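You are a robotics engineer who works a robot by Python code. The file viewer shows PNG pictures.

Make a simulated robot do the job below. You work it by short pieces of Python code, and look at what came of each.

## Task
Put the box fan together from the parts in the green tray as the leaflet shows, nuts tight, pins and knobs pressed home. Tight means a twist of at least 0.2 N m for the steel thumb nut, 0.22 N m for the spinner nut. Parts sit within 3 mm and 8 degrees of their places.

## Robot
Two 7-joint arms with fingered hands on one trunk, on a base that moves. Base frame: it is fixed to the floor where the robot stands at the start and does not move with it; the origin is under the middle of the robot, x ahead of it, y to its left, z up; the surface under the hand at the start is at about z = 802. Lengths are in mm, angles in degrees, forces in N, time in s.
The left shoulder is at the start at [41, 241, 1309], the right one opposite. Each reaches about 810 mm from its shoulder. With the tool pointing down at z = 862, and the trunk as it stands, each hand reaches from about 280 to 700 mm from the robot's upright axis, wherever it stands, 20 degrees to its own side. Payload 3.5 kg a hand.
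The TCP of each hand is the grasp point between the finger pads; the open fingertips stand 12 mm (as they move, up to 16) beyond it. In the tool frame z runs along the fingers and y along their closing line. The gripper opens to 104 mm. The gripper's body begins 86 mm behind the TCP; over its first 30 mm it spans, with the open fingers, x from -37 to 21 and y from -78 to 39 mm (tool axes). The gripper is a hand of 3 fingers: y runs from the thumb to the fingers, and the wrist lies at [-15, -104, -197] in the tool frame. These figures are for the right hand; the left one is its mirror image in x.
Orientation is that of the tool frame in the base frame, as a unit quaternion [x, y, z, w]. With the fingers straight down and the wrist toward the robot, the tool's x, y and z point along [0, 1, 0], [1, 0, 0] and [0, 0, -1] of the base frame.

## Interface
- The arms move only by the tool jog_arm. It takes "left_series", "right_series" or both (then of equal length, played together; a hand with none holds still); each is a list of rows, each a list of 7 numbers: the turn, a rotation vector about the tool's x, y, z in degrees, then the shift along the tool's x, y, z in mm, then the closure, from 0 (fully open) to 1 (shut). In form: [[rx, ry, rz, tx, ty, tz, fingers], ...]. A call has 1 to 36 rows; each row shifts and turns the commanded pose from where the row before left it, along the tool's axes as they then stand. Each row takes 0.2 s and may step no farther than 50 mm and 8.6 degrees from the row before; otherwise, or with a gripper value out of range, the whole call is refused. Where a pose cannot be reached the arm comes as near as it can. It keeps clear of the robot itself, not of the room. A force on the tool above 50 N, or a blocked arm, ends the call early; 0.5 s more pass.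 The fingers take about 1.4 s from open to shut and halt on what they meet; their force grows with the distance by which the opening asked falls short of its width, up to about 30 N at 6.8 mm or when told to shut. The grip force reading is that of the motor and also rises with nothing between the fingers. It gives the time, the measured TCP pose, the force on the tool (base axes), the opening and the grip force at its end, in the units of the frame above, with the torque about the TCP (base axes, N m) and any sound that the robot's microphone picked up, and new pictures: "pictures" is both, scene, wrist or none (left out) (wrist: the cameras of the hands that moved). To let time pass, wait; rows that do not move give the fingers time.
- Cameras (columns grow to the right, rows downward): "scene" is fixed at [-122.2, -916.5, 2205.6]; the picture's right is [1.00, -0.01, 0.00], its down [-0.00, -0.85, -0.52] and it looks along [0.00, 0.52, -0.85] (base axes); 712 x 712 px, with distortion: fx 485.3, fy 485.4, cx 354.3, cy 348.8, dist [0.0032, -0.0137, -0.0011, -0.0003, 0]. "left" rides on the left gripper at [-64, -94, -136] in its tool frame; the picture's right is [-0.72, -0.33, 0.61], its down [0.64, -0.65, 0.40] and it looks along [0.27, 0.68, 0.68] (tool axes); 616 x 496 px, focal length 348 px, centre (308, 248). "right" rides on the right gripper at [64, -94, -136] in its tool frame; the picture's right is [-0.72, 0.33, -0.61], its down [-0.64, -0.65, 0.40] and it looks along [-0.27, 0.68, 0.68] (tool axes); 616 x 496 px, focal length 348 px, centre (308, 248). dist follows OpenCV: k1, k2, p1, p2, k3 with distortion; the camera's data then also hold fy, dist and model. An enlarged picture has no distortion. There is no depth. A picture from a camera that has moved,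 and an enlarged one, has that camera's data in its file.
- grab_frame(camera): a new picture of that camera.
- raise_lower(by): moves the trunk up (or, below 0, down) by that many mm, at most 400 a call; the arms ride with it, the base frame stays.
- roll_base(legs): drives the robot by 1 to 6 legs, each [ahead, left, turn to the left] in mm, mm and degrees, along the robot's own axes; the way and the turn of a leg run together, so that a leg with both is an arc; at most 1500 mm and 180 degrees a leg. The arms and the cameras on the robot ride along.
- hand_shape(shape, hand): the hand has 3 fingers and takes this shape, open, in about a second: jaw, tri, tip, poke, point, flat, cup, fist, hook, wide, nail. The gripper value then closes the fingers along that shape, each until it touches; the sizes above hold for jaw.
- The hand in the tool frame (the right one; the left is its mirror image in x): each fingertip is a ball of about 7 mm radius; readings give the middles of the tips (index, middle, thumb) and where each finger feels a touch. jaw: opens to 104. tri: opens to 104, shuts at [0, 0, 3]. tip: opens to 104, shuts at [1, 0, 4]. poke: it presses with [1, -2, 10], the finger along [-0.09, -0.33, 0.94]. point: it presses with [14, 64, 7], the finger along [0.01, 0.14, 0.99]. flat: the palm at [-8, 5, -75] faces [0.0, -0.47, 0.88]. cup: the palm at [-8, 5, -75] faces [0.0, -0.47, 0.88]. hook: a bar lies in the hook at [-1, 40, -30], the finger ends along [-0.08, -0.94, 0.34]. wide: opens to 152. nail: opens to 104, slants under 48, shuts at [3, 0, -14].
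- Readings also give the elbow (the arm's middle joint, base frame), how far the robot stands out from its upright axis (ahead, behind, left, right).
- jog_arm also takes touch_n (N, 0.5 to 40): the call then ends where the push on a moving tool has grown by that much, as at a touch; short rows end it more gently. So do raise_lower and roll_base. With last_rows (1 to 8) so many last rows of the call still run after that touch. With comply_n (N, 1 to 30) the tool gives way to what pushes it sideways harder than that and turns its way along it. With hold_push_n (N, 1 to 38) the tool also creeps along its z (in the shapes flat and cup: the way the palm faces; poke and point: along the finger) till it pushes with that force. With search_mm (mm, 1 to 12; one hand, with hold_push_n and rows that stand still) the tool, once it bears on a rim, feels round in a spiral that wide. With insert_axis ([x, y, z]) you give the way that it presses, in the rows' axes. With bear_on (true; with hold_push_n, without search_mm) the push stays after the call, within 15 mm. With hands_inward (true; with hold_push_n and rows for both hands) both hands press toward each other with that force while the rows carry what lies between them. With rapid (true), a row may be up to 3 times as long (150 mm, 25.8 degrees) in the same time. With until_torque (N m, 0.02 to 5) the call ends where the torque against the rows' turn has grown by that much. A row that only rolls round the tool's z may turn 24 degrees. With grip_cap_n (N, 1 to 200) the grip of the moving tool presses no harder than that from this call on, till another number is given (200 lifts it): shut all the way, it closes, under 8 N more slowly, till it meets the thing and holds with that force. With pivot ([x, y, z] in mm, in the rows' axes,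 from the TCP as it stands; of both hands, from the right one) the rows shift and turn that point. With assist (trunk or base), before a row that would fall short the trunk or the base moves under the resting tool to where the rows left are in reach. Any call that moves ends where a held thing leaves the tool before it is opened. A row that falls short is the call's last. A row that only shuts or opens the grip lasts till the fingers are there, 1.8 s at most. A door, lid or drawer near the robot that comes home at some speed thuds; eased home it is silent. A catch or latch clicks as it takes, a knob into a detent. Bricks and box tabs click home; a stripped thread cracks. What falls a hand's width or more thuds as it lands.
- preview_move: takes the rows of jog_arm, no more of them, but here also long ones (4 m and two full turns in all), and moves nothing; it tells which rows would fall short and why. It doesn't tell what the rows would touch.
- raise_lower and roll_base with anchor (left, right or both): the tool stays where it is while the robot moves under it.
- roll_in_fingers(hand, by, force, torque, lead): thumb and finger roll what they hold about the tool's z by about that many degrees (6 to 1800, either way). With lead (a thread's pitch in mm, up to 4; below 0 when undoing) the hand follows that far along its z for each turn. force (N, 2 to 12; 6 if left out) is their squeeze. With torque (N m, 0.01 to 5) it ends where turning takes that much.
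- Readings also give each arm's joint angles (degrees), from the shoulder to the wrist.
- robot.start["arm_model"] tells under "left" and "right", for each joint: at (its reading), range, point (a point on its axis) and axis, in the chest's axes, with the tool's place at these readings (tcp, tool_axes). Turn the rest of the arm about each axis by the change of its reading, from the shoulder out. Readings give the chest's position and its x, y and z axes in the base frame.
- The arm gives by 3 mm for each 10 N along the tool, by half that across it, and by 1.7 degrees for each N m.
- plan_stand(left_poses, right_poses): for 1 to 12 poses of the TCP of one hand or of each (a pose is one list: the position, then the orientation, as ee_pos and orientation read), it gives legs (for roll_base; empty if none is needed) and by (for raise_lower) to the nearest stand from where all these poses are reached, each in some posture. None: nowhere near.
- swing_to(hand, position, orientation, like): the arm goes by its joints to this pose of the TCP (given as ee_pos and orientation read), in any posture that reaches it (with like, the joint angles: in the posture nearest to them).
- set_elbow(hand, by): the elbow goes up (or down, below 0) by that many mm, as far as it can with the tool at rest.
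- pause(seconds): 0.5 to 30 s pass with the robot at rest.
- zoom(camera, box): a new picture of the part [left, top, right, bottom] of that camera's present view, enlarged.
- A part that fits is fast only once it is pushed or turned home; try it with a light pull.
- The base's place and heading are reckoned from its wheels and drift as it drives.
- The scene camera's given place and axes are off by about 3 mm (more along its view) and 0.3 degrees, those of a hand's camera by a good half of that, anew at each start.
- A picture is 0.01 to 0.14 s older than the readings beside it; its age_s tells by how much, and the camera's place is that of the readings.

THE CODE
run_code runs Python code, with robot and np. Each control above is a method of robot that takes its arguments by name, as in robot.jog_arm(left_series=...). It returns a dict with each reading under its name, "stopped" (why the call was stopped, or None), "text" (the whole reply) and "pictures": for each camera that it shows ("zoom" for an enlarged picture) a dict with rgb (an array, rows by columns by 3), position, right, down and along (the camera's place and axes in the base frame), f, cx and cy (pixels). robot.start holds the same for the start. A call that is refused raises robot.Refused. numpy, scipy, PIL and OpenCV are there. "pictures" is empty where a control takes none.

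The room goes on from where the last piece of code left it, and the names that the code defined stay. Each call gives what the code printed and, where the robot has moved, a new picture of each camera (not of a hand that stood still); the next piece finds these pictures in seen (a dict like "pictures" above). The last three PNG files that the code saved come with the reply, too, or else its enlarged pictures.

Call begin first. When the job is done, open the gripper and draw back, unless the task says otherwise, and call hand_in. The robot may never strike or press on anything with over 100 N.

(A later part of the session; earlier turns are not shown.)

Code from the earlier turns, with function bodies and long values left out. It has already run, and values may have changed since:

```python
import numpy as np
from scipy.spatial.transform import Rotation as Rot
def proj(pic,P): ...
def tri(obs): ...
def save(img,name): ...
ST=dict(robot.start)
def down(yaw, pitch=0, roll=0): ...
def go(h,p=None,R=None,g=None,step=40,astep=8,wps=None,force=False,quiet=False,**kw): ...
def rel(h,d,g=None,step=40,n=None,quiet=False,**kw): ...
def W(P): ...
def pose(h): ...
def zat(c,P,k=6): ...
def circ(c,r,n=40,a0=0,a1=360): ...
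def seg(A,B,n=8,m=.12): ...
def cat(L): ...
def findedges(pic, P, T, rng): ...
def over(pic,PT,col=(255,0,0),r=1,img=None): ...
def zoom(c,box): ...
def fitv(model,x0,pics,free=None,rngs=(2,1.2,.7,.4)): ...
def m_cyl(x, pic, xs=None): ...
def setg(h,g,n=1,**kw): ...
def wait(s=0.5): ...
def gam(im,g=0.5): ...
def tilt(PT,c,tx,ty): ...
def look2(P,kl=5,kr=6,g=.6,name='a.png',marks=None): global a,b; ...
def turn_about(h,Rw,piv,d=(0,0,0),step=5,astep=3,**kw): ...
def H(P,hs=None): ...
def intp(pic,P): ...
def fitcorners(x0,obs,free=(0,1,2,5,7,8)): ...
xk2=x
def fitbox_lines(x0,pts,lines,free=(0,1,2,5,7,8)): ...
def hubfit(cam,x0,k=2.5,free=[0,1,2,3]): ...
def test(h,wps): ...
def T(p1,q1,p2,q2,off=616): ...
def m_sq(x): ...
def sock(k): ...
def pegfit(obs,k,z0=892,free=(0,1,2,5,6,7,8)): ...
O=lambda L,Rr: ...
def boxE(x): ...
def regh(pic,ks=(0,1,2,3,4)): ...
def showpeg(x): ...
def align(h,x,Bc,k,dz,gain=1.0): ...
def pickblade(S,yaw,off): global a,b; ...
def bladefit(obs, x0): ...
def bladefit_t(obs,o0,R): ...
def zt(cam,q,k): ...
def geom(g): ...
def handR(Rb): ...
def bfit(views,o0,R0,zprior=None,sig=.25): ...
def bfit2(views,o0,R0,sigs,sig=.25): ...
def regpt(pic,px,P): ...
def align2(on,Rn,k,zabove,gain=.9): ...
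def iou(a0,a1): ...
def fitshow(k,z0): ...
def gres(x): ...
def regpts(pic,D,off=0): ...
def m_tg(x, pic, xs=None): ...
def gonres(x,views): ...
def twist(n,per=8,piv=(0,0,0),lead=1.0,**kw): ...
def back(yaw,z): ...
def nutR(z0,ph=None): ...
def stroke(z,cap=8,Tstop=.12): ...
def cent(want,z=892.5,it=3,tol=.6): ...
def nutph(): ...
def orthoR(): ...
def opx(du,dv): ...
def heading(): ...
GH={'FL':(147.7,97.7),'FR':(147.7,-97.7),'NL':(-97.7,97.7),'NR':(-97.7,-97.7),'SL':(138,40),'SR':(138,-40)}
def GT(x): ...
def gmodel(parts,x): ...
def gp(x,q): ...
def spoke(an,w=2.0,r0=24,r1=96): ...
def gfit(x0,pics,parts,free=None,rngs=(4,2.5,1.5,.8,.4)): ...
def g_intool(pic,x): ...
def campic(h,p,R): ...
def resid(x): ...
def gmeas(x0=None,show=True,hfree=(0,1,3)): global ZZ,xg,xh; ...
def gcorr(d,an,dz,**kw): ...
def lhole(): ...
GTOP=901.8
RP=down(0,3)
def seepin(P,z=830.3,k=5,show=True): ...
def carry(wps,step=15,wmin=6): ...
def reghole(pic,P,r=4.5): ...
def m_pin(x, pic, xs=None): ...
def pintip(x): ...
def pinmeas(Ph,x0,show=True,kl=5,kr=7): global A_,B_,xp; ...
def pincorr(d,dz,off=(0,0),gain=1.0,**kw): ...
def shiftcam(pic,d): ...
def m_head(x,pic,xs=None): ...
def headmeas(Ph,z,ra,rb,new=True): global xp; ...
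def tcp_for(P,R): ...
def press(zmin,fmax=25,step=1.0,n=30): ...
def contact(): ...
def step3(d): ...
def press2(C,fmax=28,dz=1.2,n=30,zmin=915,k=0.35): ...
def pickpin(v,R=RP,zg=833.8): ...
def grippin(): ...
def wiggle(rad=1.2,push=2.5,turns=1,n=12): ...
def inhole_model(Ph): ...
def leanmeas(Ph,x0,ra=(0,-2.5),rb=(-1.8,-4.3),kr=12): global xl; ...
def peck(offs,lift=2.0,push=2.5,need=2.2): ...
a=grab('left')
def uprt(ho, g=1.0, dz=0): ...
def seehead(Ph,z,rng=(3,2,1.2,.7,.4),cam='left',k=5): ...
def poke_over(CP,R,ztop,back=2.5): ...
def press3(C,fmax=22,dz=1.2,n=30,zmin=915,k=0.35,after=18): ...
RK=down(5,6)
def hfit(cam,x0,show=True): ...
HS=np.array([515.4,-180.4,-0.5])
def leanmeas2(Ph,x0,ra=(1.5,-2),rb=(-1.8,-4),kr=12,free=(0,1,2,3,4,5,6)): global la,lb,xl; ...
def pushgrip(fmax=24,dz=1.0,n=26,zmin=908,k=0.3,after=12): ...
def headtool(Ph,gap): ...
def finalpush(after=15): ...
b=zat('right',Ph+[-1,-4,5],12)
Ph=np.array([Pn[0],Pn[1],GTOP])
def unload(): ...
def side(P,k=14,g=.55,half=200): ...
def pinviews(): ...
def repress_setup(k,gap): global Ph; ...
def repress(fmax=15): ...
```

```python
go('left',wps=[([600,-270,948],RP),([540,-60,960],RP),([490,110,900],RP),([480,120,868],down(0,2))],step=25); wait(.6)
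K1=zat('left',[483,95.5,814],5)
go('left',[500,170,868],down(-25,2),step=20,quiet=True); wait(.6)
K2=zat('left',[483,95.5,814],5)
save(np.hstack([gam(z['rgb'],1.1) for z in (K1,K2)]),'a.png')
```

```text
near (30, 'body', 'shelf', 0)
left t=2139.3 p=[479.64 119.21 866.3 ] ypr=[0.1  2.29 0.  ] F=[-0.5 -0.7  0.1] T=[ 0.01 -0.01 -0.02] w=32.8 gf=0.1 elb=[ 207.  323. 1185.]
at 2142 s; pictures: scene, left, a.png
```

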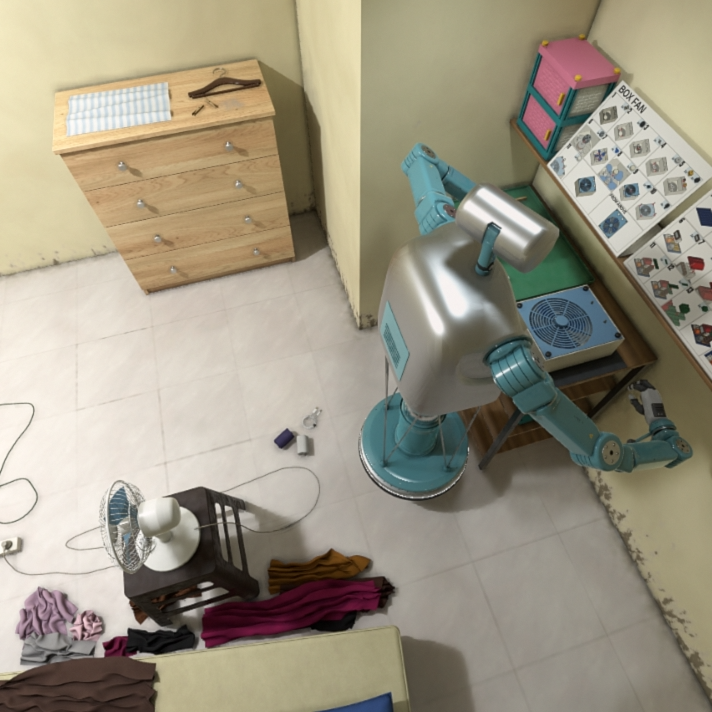

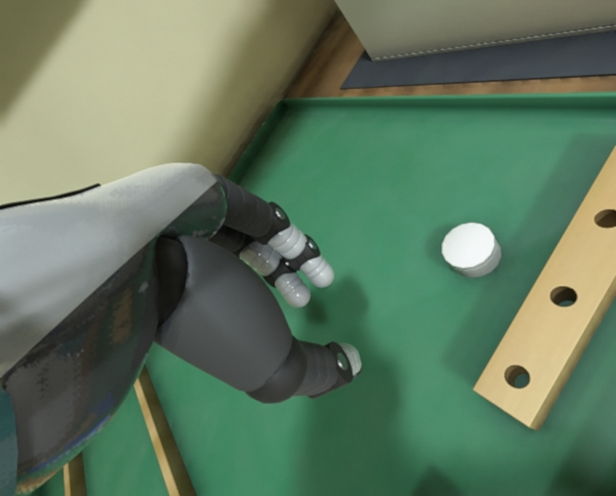

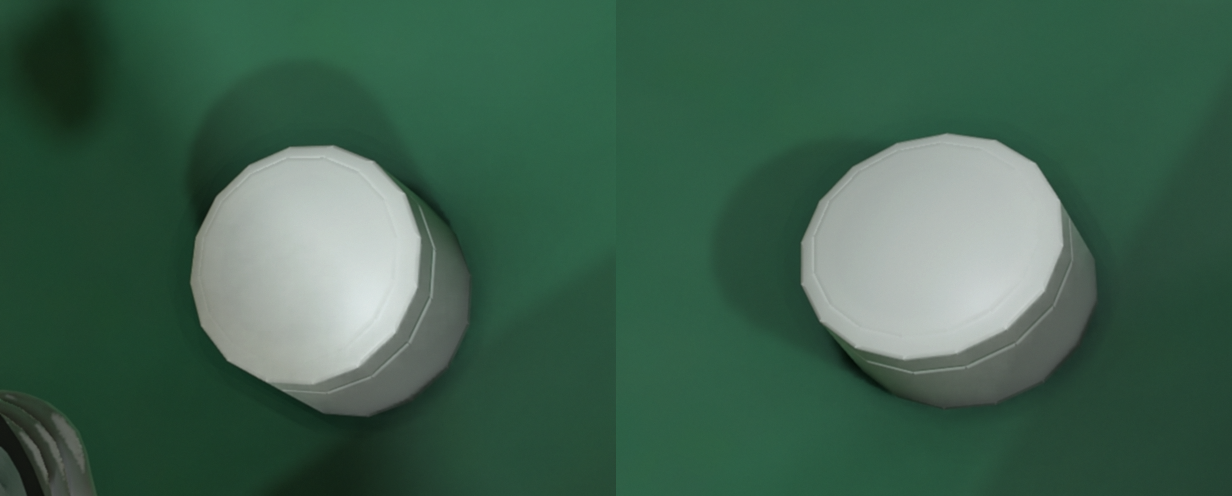

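```python
P1,e1=tri([(K1,305,265),(K2,932-616,246)]); print(P1,e1)
xk,e=fitv(m_cyl,[*P1,13,14],[K1,K2],None,(2,1.5,1,.6,.4)); print(xk.round(2),e)
for z in (K1,K2):
    x,e=fitv(m_cyl,xk,[z],[0,1,3,4],(1.5,1,.6,.4)); print(x.round(2),e)
save(np.hstack([over(z,m_cyl(xk,z),img=gam(z['rgb'],1.1)) for z in (K1,K2)]),'a.png')
```

```text
[479.96  96.02 817.52] [0.38, 0.38]
[479.82  96.06 818.18  13.8   13.41] 0.09836615873839145
[479.8   96.08 818.18  13.79  13.71] 0.052154604260313306
[480.77  96.16 818.18  13.88  13.7 ] 0.06042378224182508
at 2142 s; pictures: a.png
```

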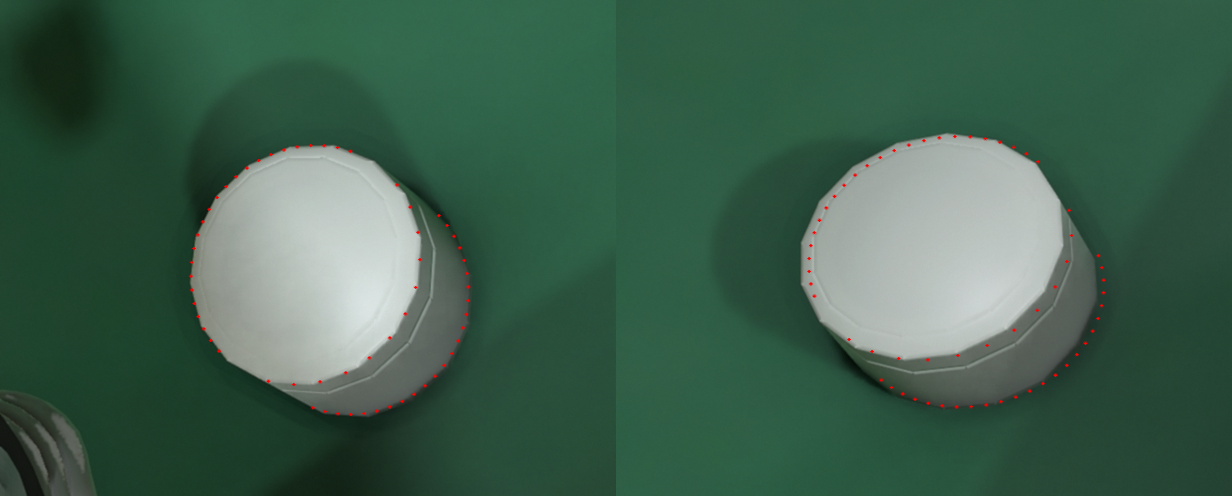

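```python
KZ=818.3
def seeknob(P,z=KZ,k=4,show=True):
    pic=zat('left',[P[0],P[1],z-5],k); best=None
    for dx,dy in((0,0),(2,0),(-2,0),(0,2),(0,-2)):
        x,e=fitv(m_cyl,[P[0]+dx,P[1]+dy,z,13.85,13.7],[pic],[0,1],(3,2,1.2,.7,.4))
        if best is None or e<best[1]: best=(x,e)
    x,e=best; t=intp(pic,x[:3]); print('knob',x[:3].round(2),round(e,2),'in tool',t.round(2))
    if show: save(over(pic,m_cyl(x,pic),img=gam(pic['rgb'],.9)),'a.png')
    return t
RKb=down(-40,2)
setg('left',0.6,grip_cap_n=8)
go('left',[480.3,96,842],RKb,step=15); wait(.6)
t=seeknob([480.3,96],show=False); R=pose('left')[1]; mv=R.apply(t-[-0.3,-1.3,1.7]); print(mv)
rel('left',[mv[0],mv[1],-8],step=3,quiet=True); r=rel('left',[0,0,mv[2]+8],step=1.5,touch_n=2); wait(.6)
t=seeknob([480.3,96])
```

```text
w 39.9 gf 0.0 tips [[-9.2, 27.0, 4.2], [8.7, 28.1, 4.0], [-0.2, -27.4, 2.3]] {'left_mean force': [0.17, -0.24, -0.15], 'right_mean force': [0.14, -0.12, -0.21]}
left t=2144.1 p=[481.06  95.5  842.4 ] ypr=[-39.83   1.65   0.02] F=[-0.3  0.4  0.2] T=[-0.02 -0.02  0.01] w=39.6 gf=0.0 elb=[ 218.  321. 1192.]
knob [480.38  96.67 818.3 ] 0.06 in tool [-0.39 -3.54 22.59]
[ -1.31   0.98 -20.94]
left t=2147.7 p=[481.07  96.64 821.7 ] ypr=[-39.77   1.65   0.02] F=[ 0.8 -0.8 -0.3] T=[-0.01 -0.05 -0.03] w=39.6 gf=0.0 elb=[ 226.  319. 1179.]
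knob [480.67  95.95 818.3 ] 0.11 in tool [-0.46 -0.41  3.74]
at 2148 s; pictures: scene, left, a.png
```

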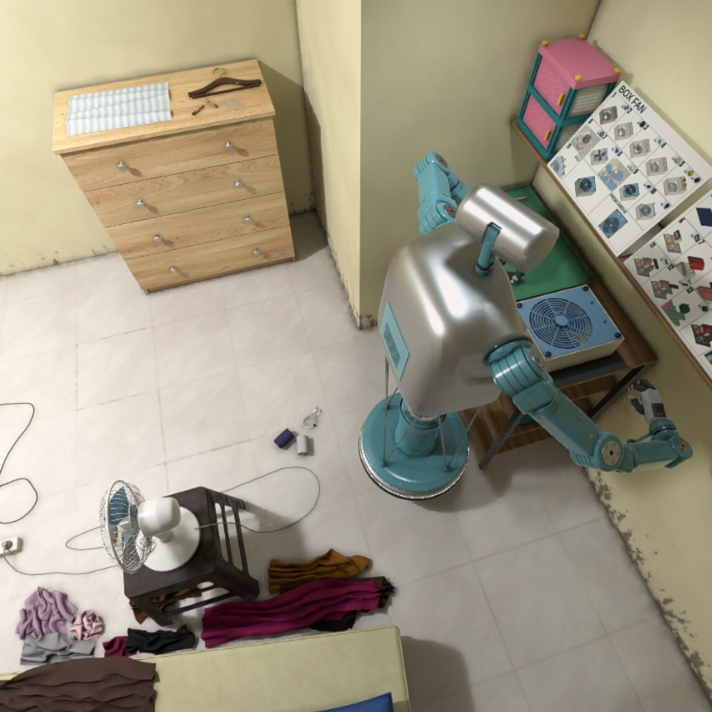

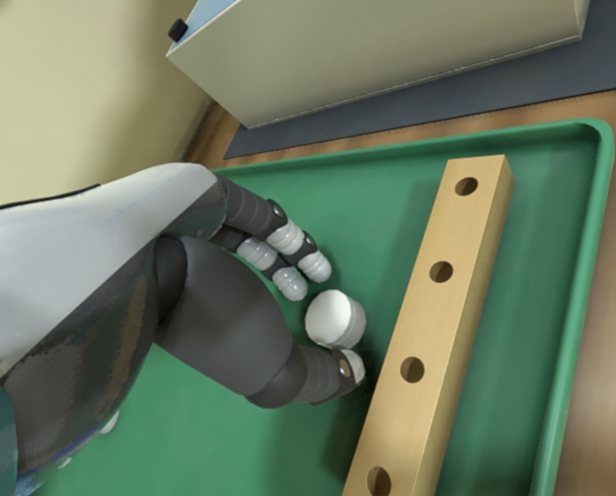

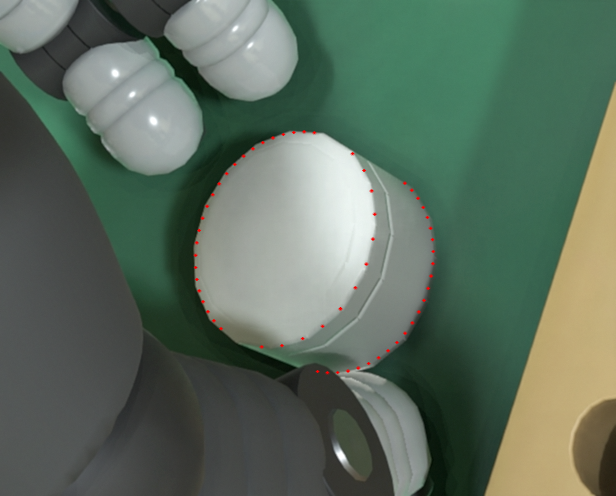

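```python
import inspect
print(pose('left'))
```

```text
(array([481.03,  96.86, 821.7 ]), Rotation.from_matrix(array([[ 0.64,  0.77,  0.02],
                            [ 0.77, -0.64, -0.02],
                            [ 0.  ,  0.03, -1.  ]])))
at 2148 s; pictures: none, as the robot has not moved
```

```python
p,R=pose('left')
d=R.apply([0,0.8,0]); d[2]=-1.8
rel('left',d,touch_n=4)
print(pose('left')[0], ST['left_fingertips'], ST['left_grip_width'])
t=seeknob([480.5,96])
```

```text
left t=2148.8 p=[482.37  96.79 818.8 ] ypr=[-39.77   1.65   0.02] F=[-0.6 -0.4 -0.4] T=[ 0.03 -0.03  0.01] w=39.6 gf=0.1 elb=[ 228.  313. 1179.]
[482.37  96.79 818.8 ] [[-9.6, 27.7, 3.9], [8.7, 28.1, 4.0], [-0.2, -27.4, 2.3]] 39.6
knob [482.29  96.05 818.3 ] 0.05 in tool [-1.17 -1.43  1.17]
at 2149 s; pictures: scene, a.png
```

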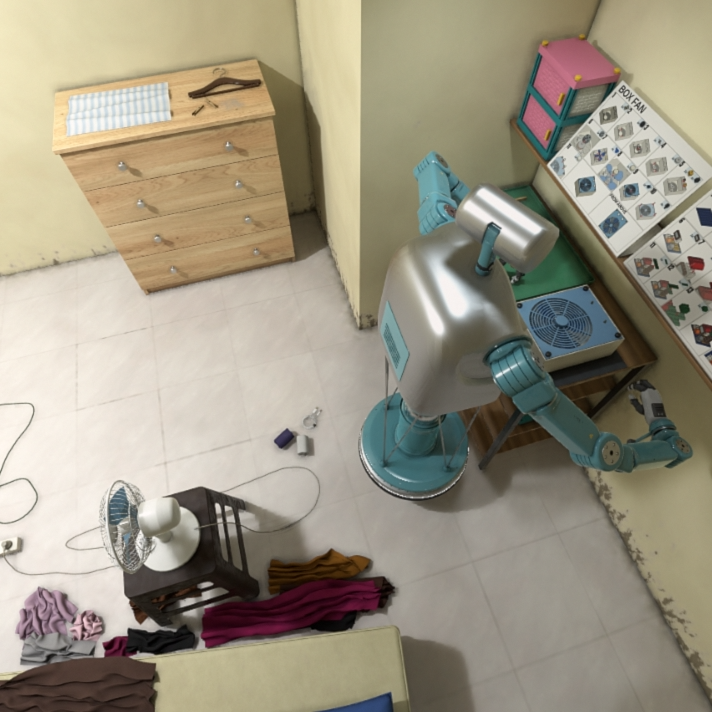

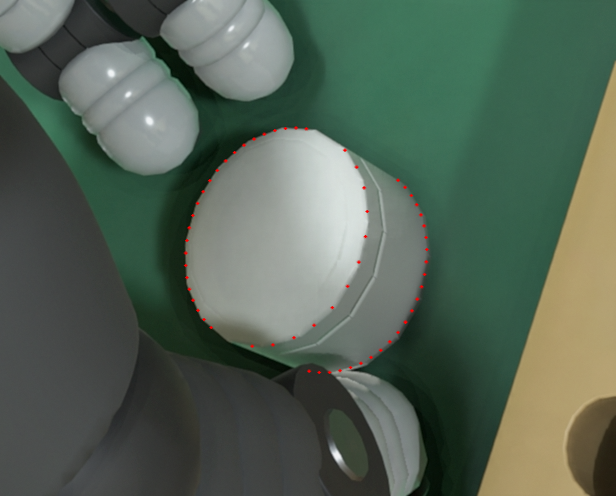

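```python
p,R=pose('left')
d=R.apply([-0.8,0,0]); d[2]=0.4
step3(d)
print(pose('left')[0])
setg('left',0.70,grip_cap_n=5)
setg('left',1.0,grip_cap_n=5); wait(.5); print(W(ST['left_mean force']),ST['left_touch'])
setg('left',1.0,n=2,grip_cap_n=11); wait(.5); print(W(ST['left_mean force']),ST['left_touch'])
print(pose('left')[0])
t=seeknob([481.5,96])
```

```text
[482.12  95.2  820.5 ]
w 30.8 gf 0.0 tips [[-9.4, 22.8, 3.5], [8.9, 22.8, 4.4], [0.4, -22.9, 3.0]] {'left_mean force': [-0.05, 0.14, 0.01], 'right_mean force': [0.07, 0.26, 0.26]}
w 22.4 gf 3.1 tips [[-8.6, 17.5, 3.5], [8.1, 17.7, 3.3], [0.1, -19.6, 2.5]] {'left_mean force': [-0.04, 0.06, 0.1], 'left_touch': [[-6.3, 13.0, 4.2], [5.9, 13.1, 4.6], [0.4, -12.7, 3.7]], 'right_mean force': [0.0, -0.35, 0.04]}
[-0.28  0.08  0.04] [[-6.4, 13.9, 4.1], [6.1, 12.7, 2.6], [-0.5, -13.3, 3.8]]
w 21.4 gf 10.2 tips [[-8.7, 18.2, 3.1], [9.4, 17.2, 3.6], [0.0, -18.5, 3.1]] {'left_mean force': [0.05, 0.14, 0.35], 'left_touch': [[-7.3, 13.4, 4.5], [6.5, 13.1, 3.3], [-0.5, -12.8, 3.1]], 'right_mean force': [-0.08, 0.14, 0.11]}
[-0.12 -0.1  -0.38] [[-6.5, 13.8, 4.0], [6.7, 13.2, 3.2], [-0.5, -12.9, 2.4]]
[482.09  95.1  820.5 ]
knob [480.7   96.04 818.3 ] 0.06 in tool [ 0.26 -0.15  0.79]
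at 2153 s; pictures: scene, left, a.png
```

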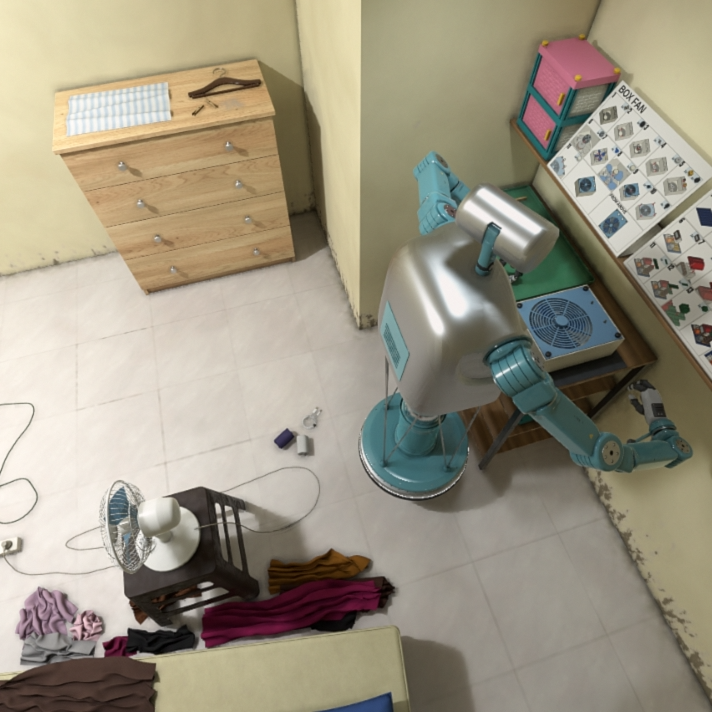

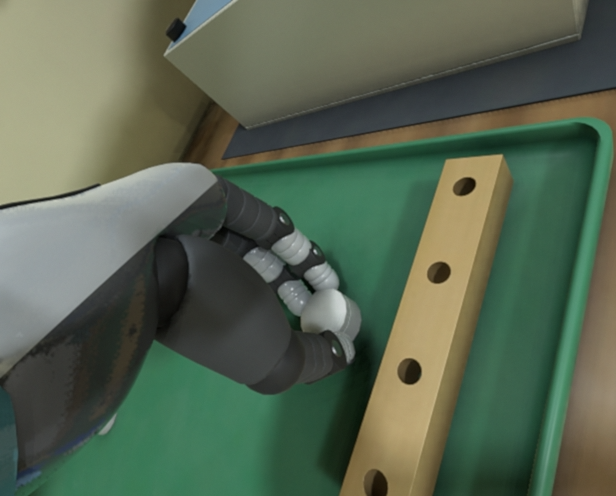

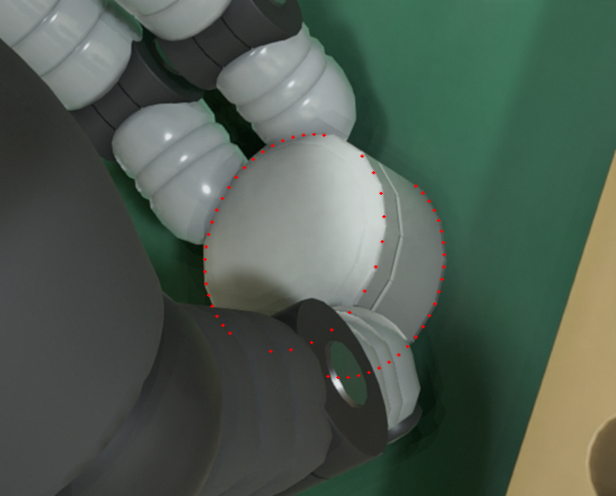

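```python
p,R=pose('left')
KAX=R.inv().apply([0,0,-1.]); KT=t.copy(); print(KAX, KT+13.7*KAX)
pk0=zoom('left',[270,260,400,365])
rel('left',[0,0,24],step=8)
rel('left',[0,0,60],step=15)
pk1=zoom('left',[270,260,400,365])
save(np.hstack([pk0['rgb'],pk1['rgb']]),'a.png')
```

```text
[-0.   -0.03  1.  ] [ 0.25 -0.55 14.49]
left t=2154.2 p=[480.12  95.15 845.4 ] ypr=[-39.77   1.65   0.02] F=[-0.7 -0.2  0.1] T=[-0.02 -0.02 -0.01] w=20.8 gf=10.9 elb=[ 217.  320. 1190.]
  left_touch: [[-6.8, 14.0, 3.6], [8.0, 13.4, 2.9], [-0.3, -12.5, 3.2]]
left t=2155.5 p=[480.57  95.96 903.3 ] ypr=[-39.77   1.65   0.02] F=[0.1 0.5 0.1] T=[-0.01 -0.03  0.03] w=20.8 gf=11.0 elb=[ 197.  330. 1211.]
  left_touch: [[-7.1, 14.4, 3.9], [6.6, 13.1, 2.9], [0.3, -12.6, 3.9]]
at 2155 s; pictures: scene, left, a.png
```

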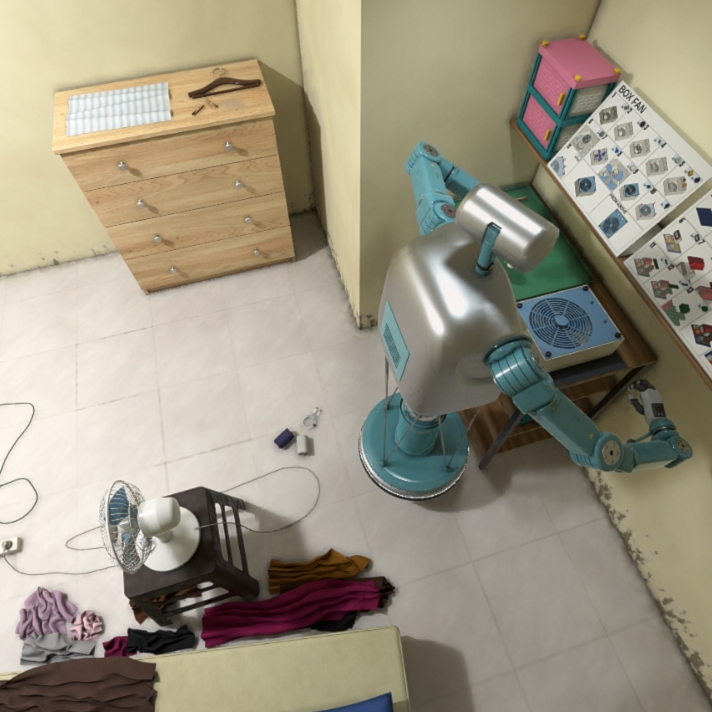

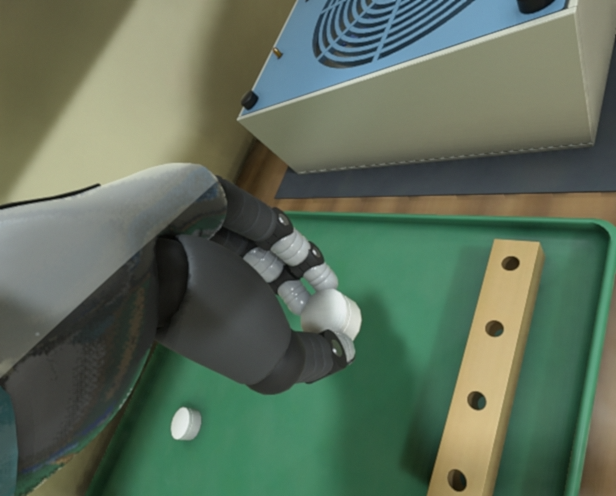

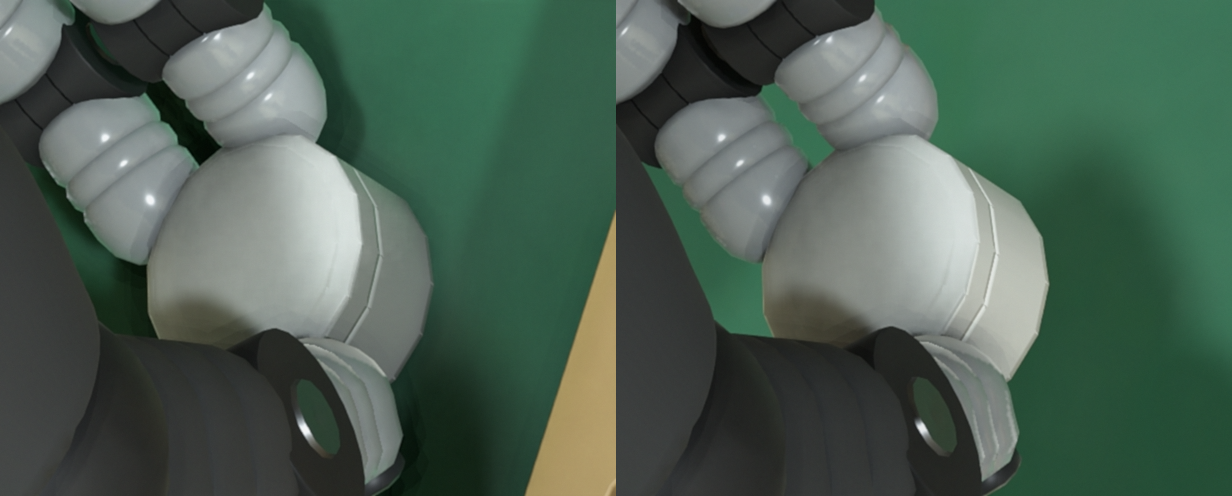

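```python
print(GH, HS)
PSL=np.r_[H(GH['SL'])[:2],GTOP]; PSR=np.r_[H(GH['SR'])[:2],GTOP]; print(PSL,PSR)
RK=down(0,2)
wps=[([500,80,960],down(-30,2)),([550,-60,960],RK),([590,-141,950],RK),([PSL[0],PSL[1],940],RK)]
print(test('left',wps))
```

```text
{'FL': (147.7, 97.7), 'FR': (147.7, -97.7), 'NL': (-97.7, 97.7), 'NR': (-97.7, -97.7), 'SL': (138, 40), 'SR': (138, -40)} [ 515.4 -180.4   -0.5]
Traceback (most recent call last):
  File "code385", line 2, in <module>
    PSL=np.r_[H(GH['SL'])[:2],GTOP]; PSR=np.r_[H(GH['SR'])[:2],GTOP]; print(PSL,PSR)
              ~^^^^^^^^^^
  File "code79", line 7, in H
    P=np.array(P,float); return Rz(hs[2]).apply(P)+[hs[0],hs[1],0]
                                ~~~~~~~~~~~~~~~^^^
ValueError: Expected input of shape (3,) or (P, 3), got (2,).
at 2155 s; pictures: none, as the robot has not moved
```

```python
PSL=H([*GH['SL'],GTOP]); PSR=H([*GH['SR'],GTOP]); print(PSL,PSR)
RK=down(0,2)
wps=[([500,80,960],down(-30,2)),([550,-60,960],RK),([590,-141,950],RK),([PSL[0],PSL[1],940],RK)]
print(test('left',wps))
```

```text
[ 653.74 -141.61  901.8 ] [ 653.05 -221.6   901.8 ]
[ 654. -142.  940.] [0. 2. 0.] (17, 'flange', 'shelf', 9) 0.3 [ 79.  23. -86.  90.  37. -74.  74.] every row is in reach
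left fingertips at the last pose, as now bent (base frame): [[687.0, 39.0, 938.0], [681.0, 56.0, 939.0], [650.0, 38.0, 937.0]]
None
at 2155 s; pictures: scene
```

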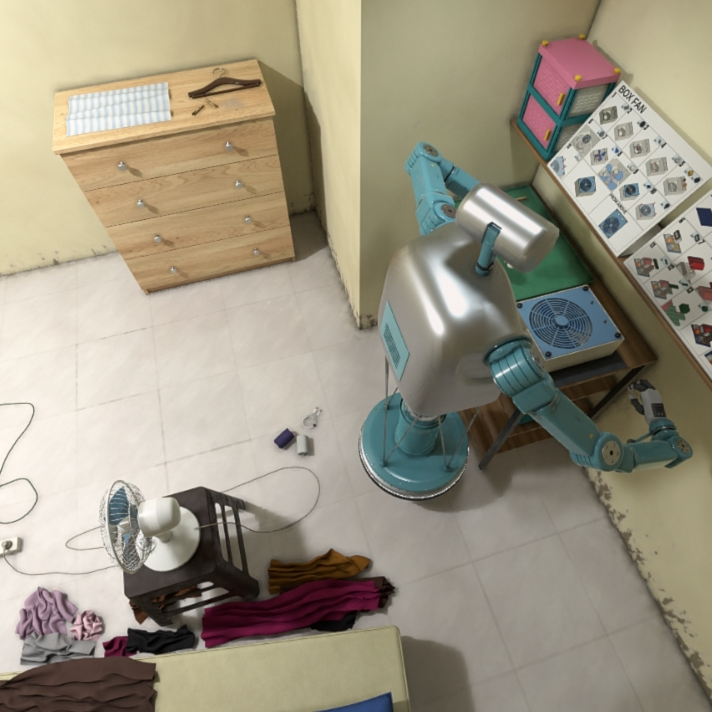

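```python
carry(wps[:3],step=20,wmin=15)
go('left',[PSL[0],PSL[1],940],RK,step=12,touch_n=5)
look2(PSL+[0,0,18],4,8)
```

```text
[498.4  79.6 960.7] 20.8 11.0 [[-7.3, 13.1, 4.7], [6.6, 13.0, 3.1], [-0.4, -13.5, 4.3]]
[552.9 -58.7 962.2] 21.0 10.7 [[-6.8, 14.8, 3.7], [8.0, 12.8, 3.1], [0.2, -12.9, 2.0]]
[ 589.9 -142.5  947.2] 21.0 11.0 [[-7.1, 13.7, 3.7], [6.6, 13.6, 2.8], [-0.3, -13.1, 3.2]]
near (18, 'flange', 'shelf', 5)
left t=2163.2 p=[ 653.19 -141.53  940.7 ] ypr=[-0.06  1.81  0.07] F=[ 0.  -1.  -0.4] T=[0.02 0.03 0.  ] w=19.9 gf=10.6 elb=[ 414.  120. 1157.]
  left_touch: [[-7.4, 13.3, 3.5], [6.9, 12.0, 2.9], [1.5, -13.3, 4.7]]
at 2163 s; pictures: scene, left, a.png
```

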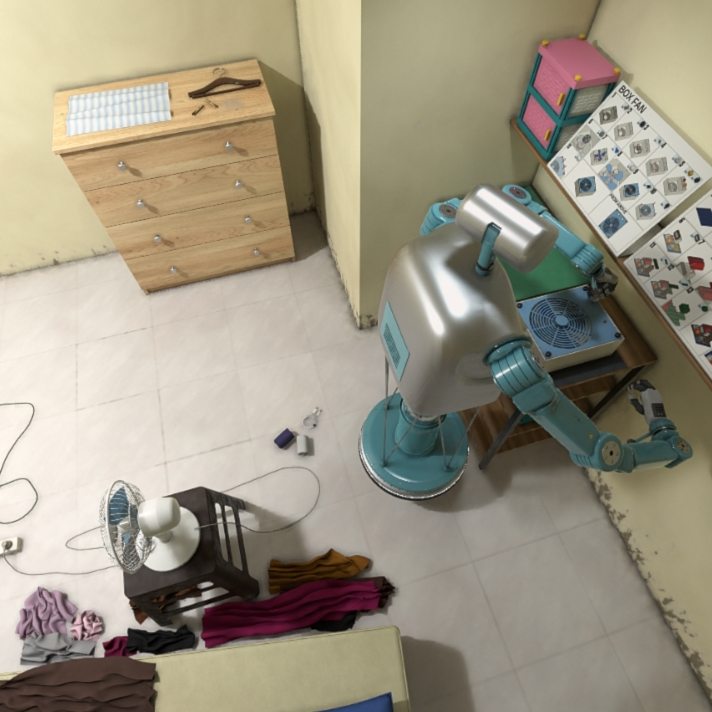

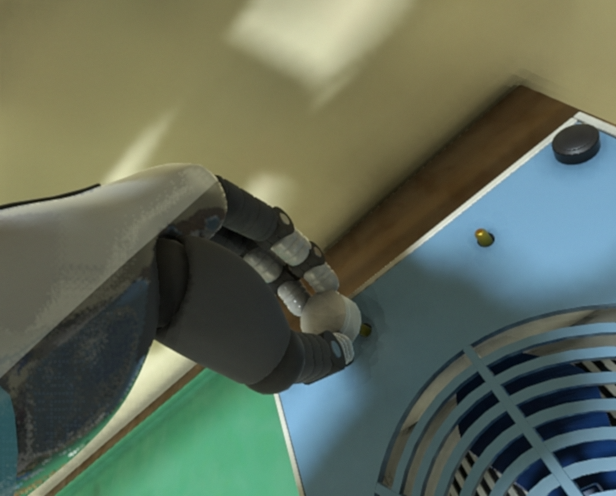

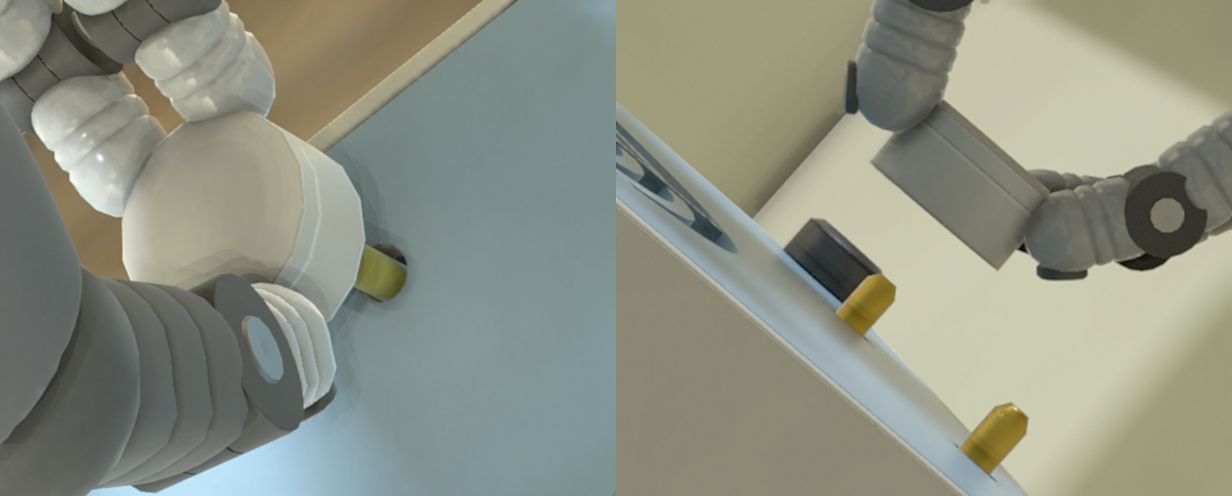

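```python
s=side(PSL+[0,0,18],10,half=250)
p,R=pose('left'); kt=p+R.apply(KT); print(kt, a['position'], b['position'])
ia=over(a,m_cyl(np.r_[kt,13.85,13.7],a),img=gam(a['rgb'],.6),r=.8)
ia=over(a,circ(PSL,4.5),col=(0,255,0),r=.7,img=ia)
save(np.hstack([ia,s[:496]]),'a.png')
```

```text
[ 653.07 -141.27  939.9 ] [ 554.38 -203.37 1072.61] [ 494.43 -601.39  919.85]
at 2163 s; pictures: a.png
```

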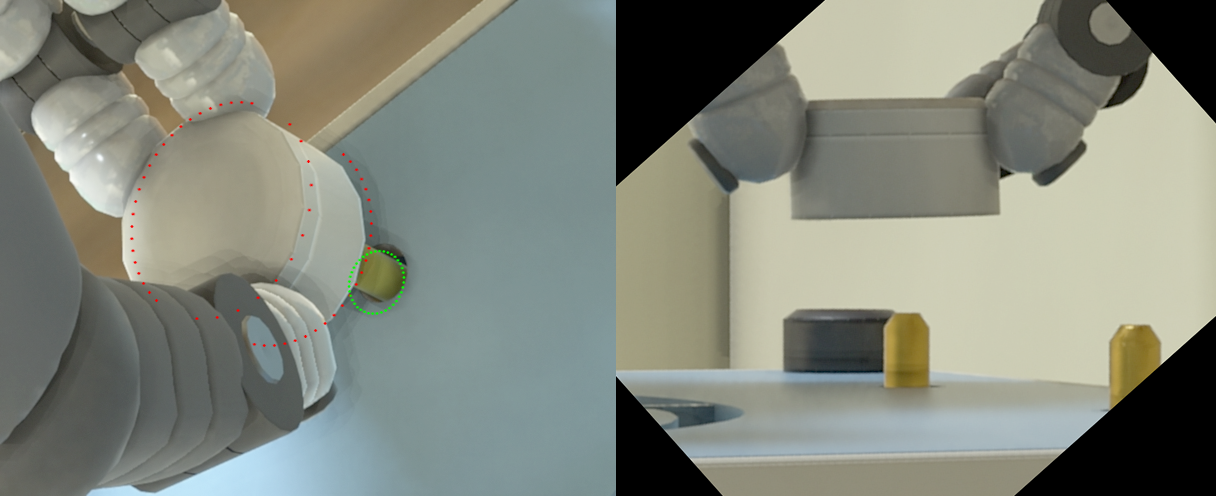

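```python
def m_shaft(x,pic,xs=None): # cx,cy,z0,z1,r
    xs=x if xs is None else xs
    d=pic['position'][:2]-xs[:2]; d=d/np.linalg.norm(d); n=np.array([-d[1],d[0]])
    return cat([seg([*(x[:2]+s*x[4]*n),x[2]],[*(x[:2]+s*x[4]*n),x[3]],10) for s in(-1,1)])
def m_kside(x,pic,xs=None): # cx,cy,zbot,r,tx,ty
    xs=x if xs is None else xs
    d=pic['position'][:2]-xs[:2]; an=np.degrees(np.arctan2(d[1],d[0])); d=d/np.linalg.norm(d); n=np.array([-d[1],d[0]])
    L=[seg([*(x[:2]+s*x[3]*n),x[2]+.3],[*(x[:2]+s*x[3]*n),x[2]+4],8) for s in(-1,1)]
    L.append(circ([x[0],x[1],x[2]+13.7],x[3],14,an-45,an+45))
    up=pic['position'][2]>xs[2]
    L.append(circ(x[:3],x[3],14,an-60+(0 if up else 180),an+60+(0 if up else 180)))
    return tilt(cat(L),x[:3],x[4],x[5])
def m_ktop(x,pic,xs=None): # cx,cy,ztop,r,tx,ty   (left camera, visible arcs)
    xs=x if xs is None else xs
    d=pic['position']-xs[:3]; an=np.degrees(np.arctan2(d[1],d[0]))
    L=[circ(x[:3],x[3],24,an+100,an+250),circ(x[:3],x[3],12,an-30,an+70),circ([x[0],x[1],x[2]-13.7],x[3],24,an-25,an+75)]
    return tilt(cat(L),x[:3],x[4],x[5])
def lat(pic,P):
    d=np.array(P[:2])-pic['position'][:2]; d/=np.linalg.norm(d); return np.array([d[1],-d[0]])
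def bestfit(model,x0,pic,free,rngs,offs):
    best=None
    for o in offs:
        x=np.array(x0,float); x[:len(o)]+=o
        x,e=fitv(model,x,[pic],free,rngs)
        P,T=model(x,pic); E=findedges(pic,P,T,.35); sc=np.mean(np.clip(E[2],0,12)*(np.abs(np.sum((proj(pic,P)-E[0])*E[1],1)/E[3])<.25))
        if best is None or sc>best[0]: best=(sc,x,e)
    return best[1],best[0]
def knobmeas(PS,new=True):
    global xk,xs1,xs2,xk2
    if new: look2(PS+[0,0,18],4,10)
    p,R=pose('left'); kt=p+R.apply(KT)
    xk,s1=bestfit(m_ktop,np.r_[kt,13.85,0,0],a,[0,1],(2,1.2,.7,.4),[(0,0),(1.5,0),(-1.5,0),(0,1.5),(0,-1.5)])
    xk,e=fitv(m_ktop,xk,[a],[0,1,4,5],(.7,.4))
    e1=lat(a,PS); e2=lat(b,PS)
    xs1,s2=bestfit(m_shaft,[PS[0],PS[1],GTOP+.5,GTOP+5,3],a,[0,1],(1,.6,.4),[e1*k for k in(-3,-1.5,0,1.5,3)])
    xs2,s3=bestfit(m_shaft,[PS[0],PS[1],GTOP+2,GTOP+7,3],b,[0,1],(1,.6,.4),[e2*k for k in(-4,-2,0,2,4)])
    kb=xk[:3]+Rot.from_rotvec(np.radians([xk[4],xk[5],0])).apply([0,0,-13.7])
    xk2,s4=bestfit(m_kside,np.r_[kb,13.85,0,0],b,[0,1,2,4,5],(1.5,1,.6,.4),[np.r_[e2*k,z] for k in(-4,-2,0,2,4) for z in (-2,0,2)])
    o1=(kb[:2]-xs1[:2])@e1; o2=(xk2[:2]-xs2[:2])@e2
    d=np.linalg.solve(np.array([e1,e2]),[o1,o2])
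    print('left: knob',xk.round(2),'bottom',kb.round(2),round(s1,1),'shaft',xs1[:2].round(2),round(s2,1))
    print('right: knob',xk2.round(2),round(s4,1),'shaft',xs2[:2].round(2),round(s3,1))
    print('lateral',round(o1,2),round(o2,2),'knob-shaft',d.round(2))
    ia=over(a,m_shaft(xs1,a),col=(0,255,0),r=.7,img=over(a,m_ktop(xk,a),img=gam(a['rgb'],.6),r=.8))
    ib=over(b,m_shaft(xs2,b),col=(0,255,0),r=.7,img=over(b,m_kside(xk2,b),img=gam(b['rgb'],.6),r=.8))
    save(np.hstack([ia,ib]),'a.png'); return d
d=knobmeas(PSL)
```

```text
left: knob [ 652.67 -139.82  939.9    13.85   -0.44   -0.99] bottom [ 652.91 -139.93  926.2 ] 8.2 shaft [ 653.63 -142.89] 12.0
right: knob [ 652.5  -137.43  924.64   13.85   -2.01   -1.32] 10.6 shaft [ 651.53 -144.22] 12.0
lateral -2.9 -1.3 knob-shaft [-0.25  3.25]
at 2163 s; pictures: a.png
```

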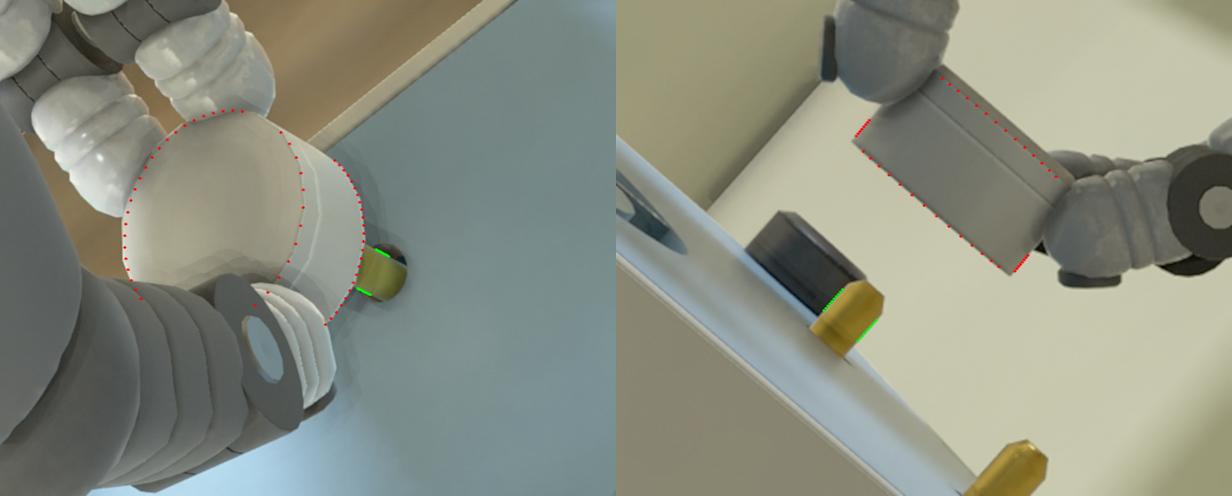

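```python
p,R=pose('left')
turn_about('left',Rot.from_rotvec(np.radians([0.4,1.1,0])),p+[0,0,-14.5],d=np.array([-d[0],-d[1],-5]),step=2,astep=1.5)
d=knobmeas(PSL)
```

```text
left t=2164.2 p=[ 653.07 -143.05  936.6 ] ypr=[0.42 1.03 0.34] F=[-0.1 -0.2  0.4] T=[ 0.02 -0.02  0.01] w=20.5 gf=10.8 elb=[ 415.  118. 1159.]
  left_touch: [[-6.2, 14.3, 3.4], [7.0, 13.5, 2.9], [0.7, -13.2, 4.3]]
left: knob [ 654.79 -142.78  935.81   13.85    0.79   -0.14] bottom [ 654.82 -142.59  922.11] 8.8 shaft [ 656.15 -137.33] 3.6
right: knob [ 653.99 -138.35  920.13   13.85   -2.06    0.41] 10.2 shaft [ 651.45 -144.16] 12.0
lateral 3.59 0.49 knob-shaft [-1.29 -5.24]
at 2164 s; pictures: scene, left, a.png
```

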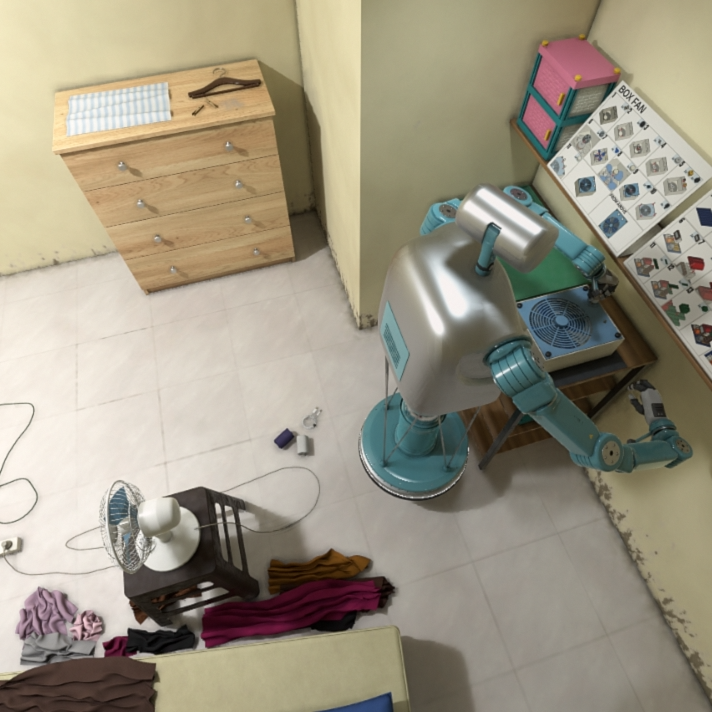

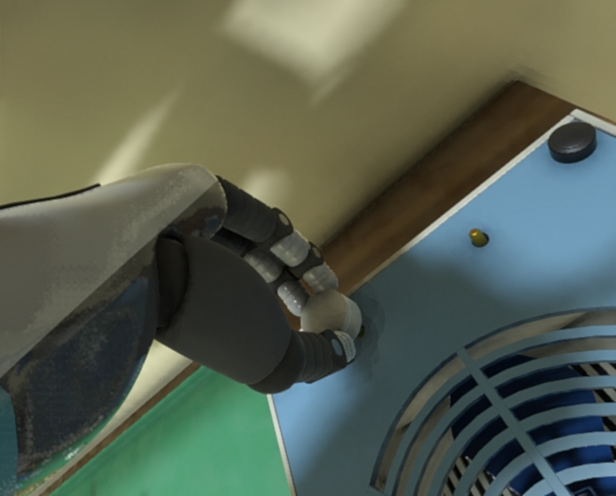

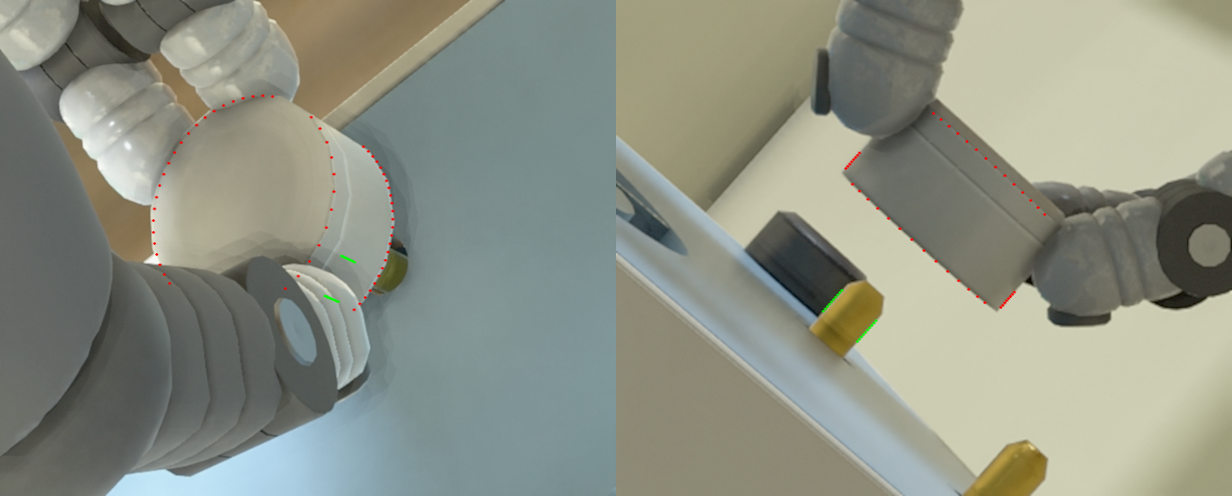

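```python
e1=lat(a,PSL); e2=lat(b,PSL)
xs1,s2=bestfit(m_shaft,[PSL[0],PSL[1],GTOP-2,GTOP+1,3],a,[0,1],(.8,.5,.3),[e1*k for k in(-1,0,1,2,3)])
kb=xk[:3]+Rot.from_rotvec(np.radians([xk[4],xk[5],0])).apply([0,0,-13.7])
print(xs1,s2,(kb[:2]-xs1[:2])@e1)
z=zat('left',PSL,12)
save(np.hstack([over(z,m_shaft(xs1,z),col=(0,255,0),r=.9,img=over(z,circ([kb[0],kb[1],GTOP],3),img=gam(z['rgb'],.55),r=.8)),side(PSL+[0,0,14],12,half=248)]),'a.png')
```

```text
[ 654.11 -143.41  899.8   902.8     3.  ] 7.122702 -0.27498737266696205
at 2164 s; pictures: a.png
```

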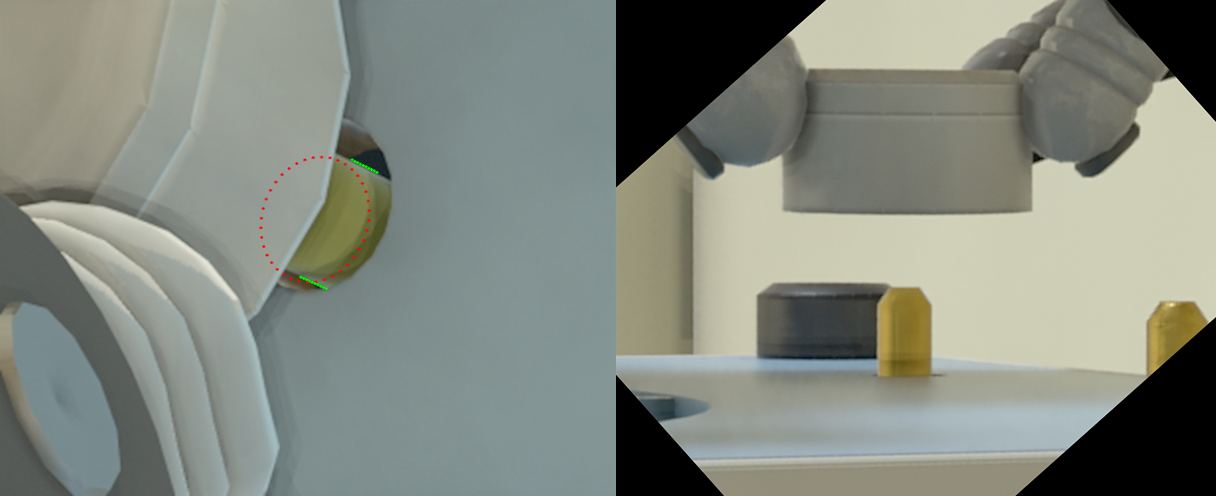

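```python
rel('left',[-0.6,-0.7,-6.5],step=2,touch_n=3)
d=knobmeas(PSL)
p,R=pose('left')
print('right lateral',(xk2[:2]-xs2[:2])@lat(b,PSL))
save(np.hstack([gam(a['rgb'],.6),side(PSL+[0,0,14],12,half=248)]),'b.png')
```

```text
left t=2165.4 p=[ 653.08 -144.1   930.  ] ypr=[0.42 1.03 0.34] F=[-0.8 -0.2 -0.3] T=[ 0.01 -0.   -0.01] w=20.5 gf=10.6 elb=[ 413.  115. 1154.]
  left_touch: [[-6.0, 13.2, 4.5], [7.2, 12.7, 3.1], [-0.1, -12.7, 4.1]]
left: knob [ 652.43 -145.17  929.21   13.85    0.91    0.54] bottom [ 652.3  -144.95  915.51] 9.0 shaft [ 653.05 -139.89] 4.8
right: knob [ 629.77 -216.17  914.98   13.85    2.12   -1.82] 9.2 shaft [ 651.36 -144.44] 12.0
lateral 3.74 3.1 knob-shaft [ 2.24 -3.  ]
right lateral 3.0987782291517445
at 2165 s; pictures: scene, left, a.png, b.png
```

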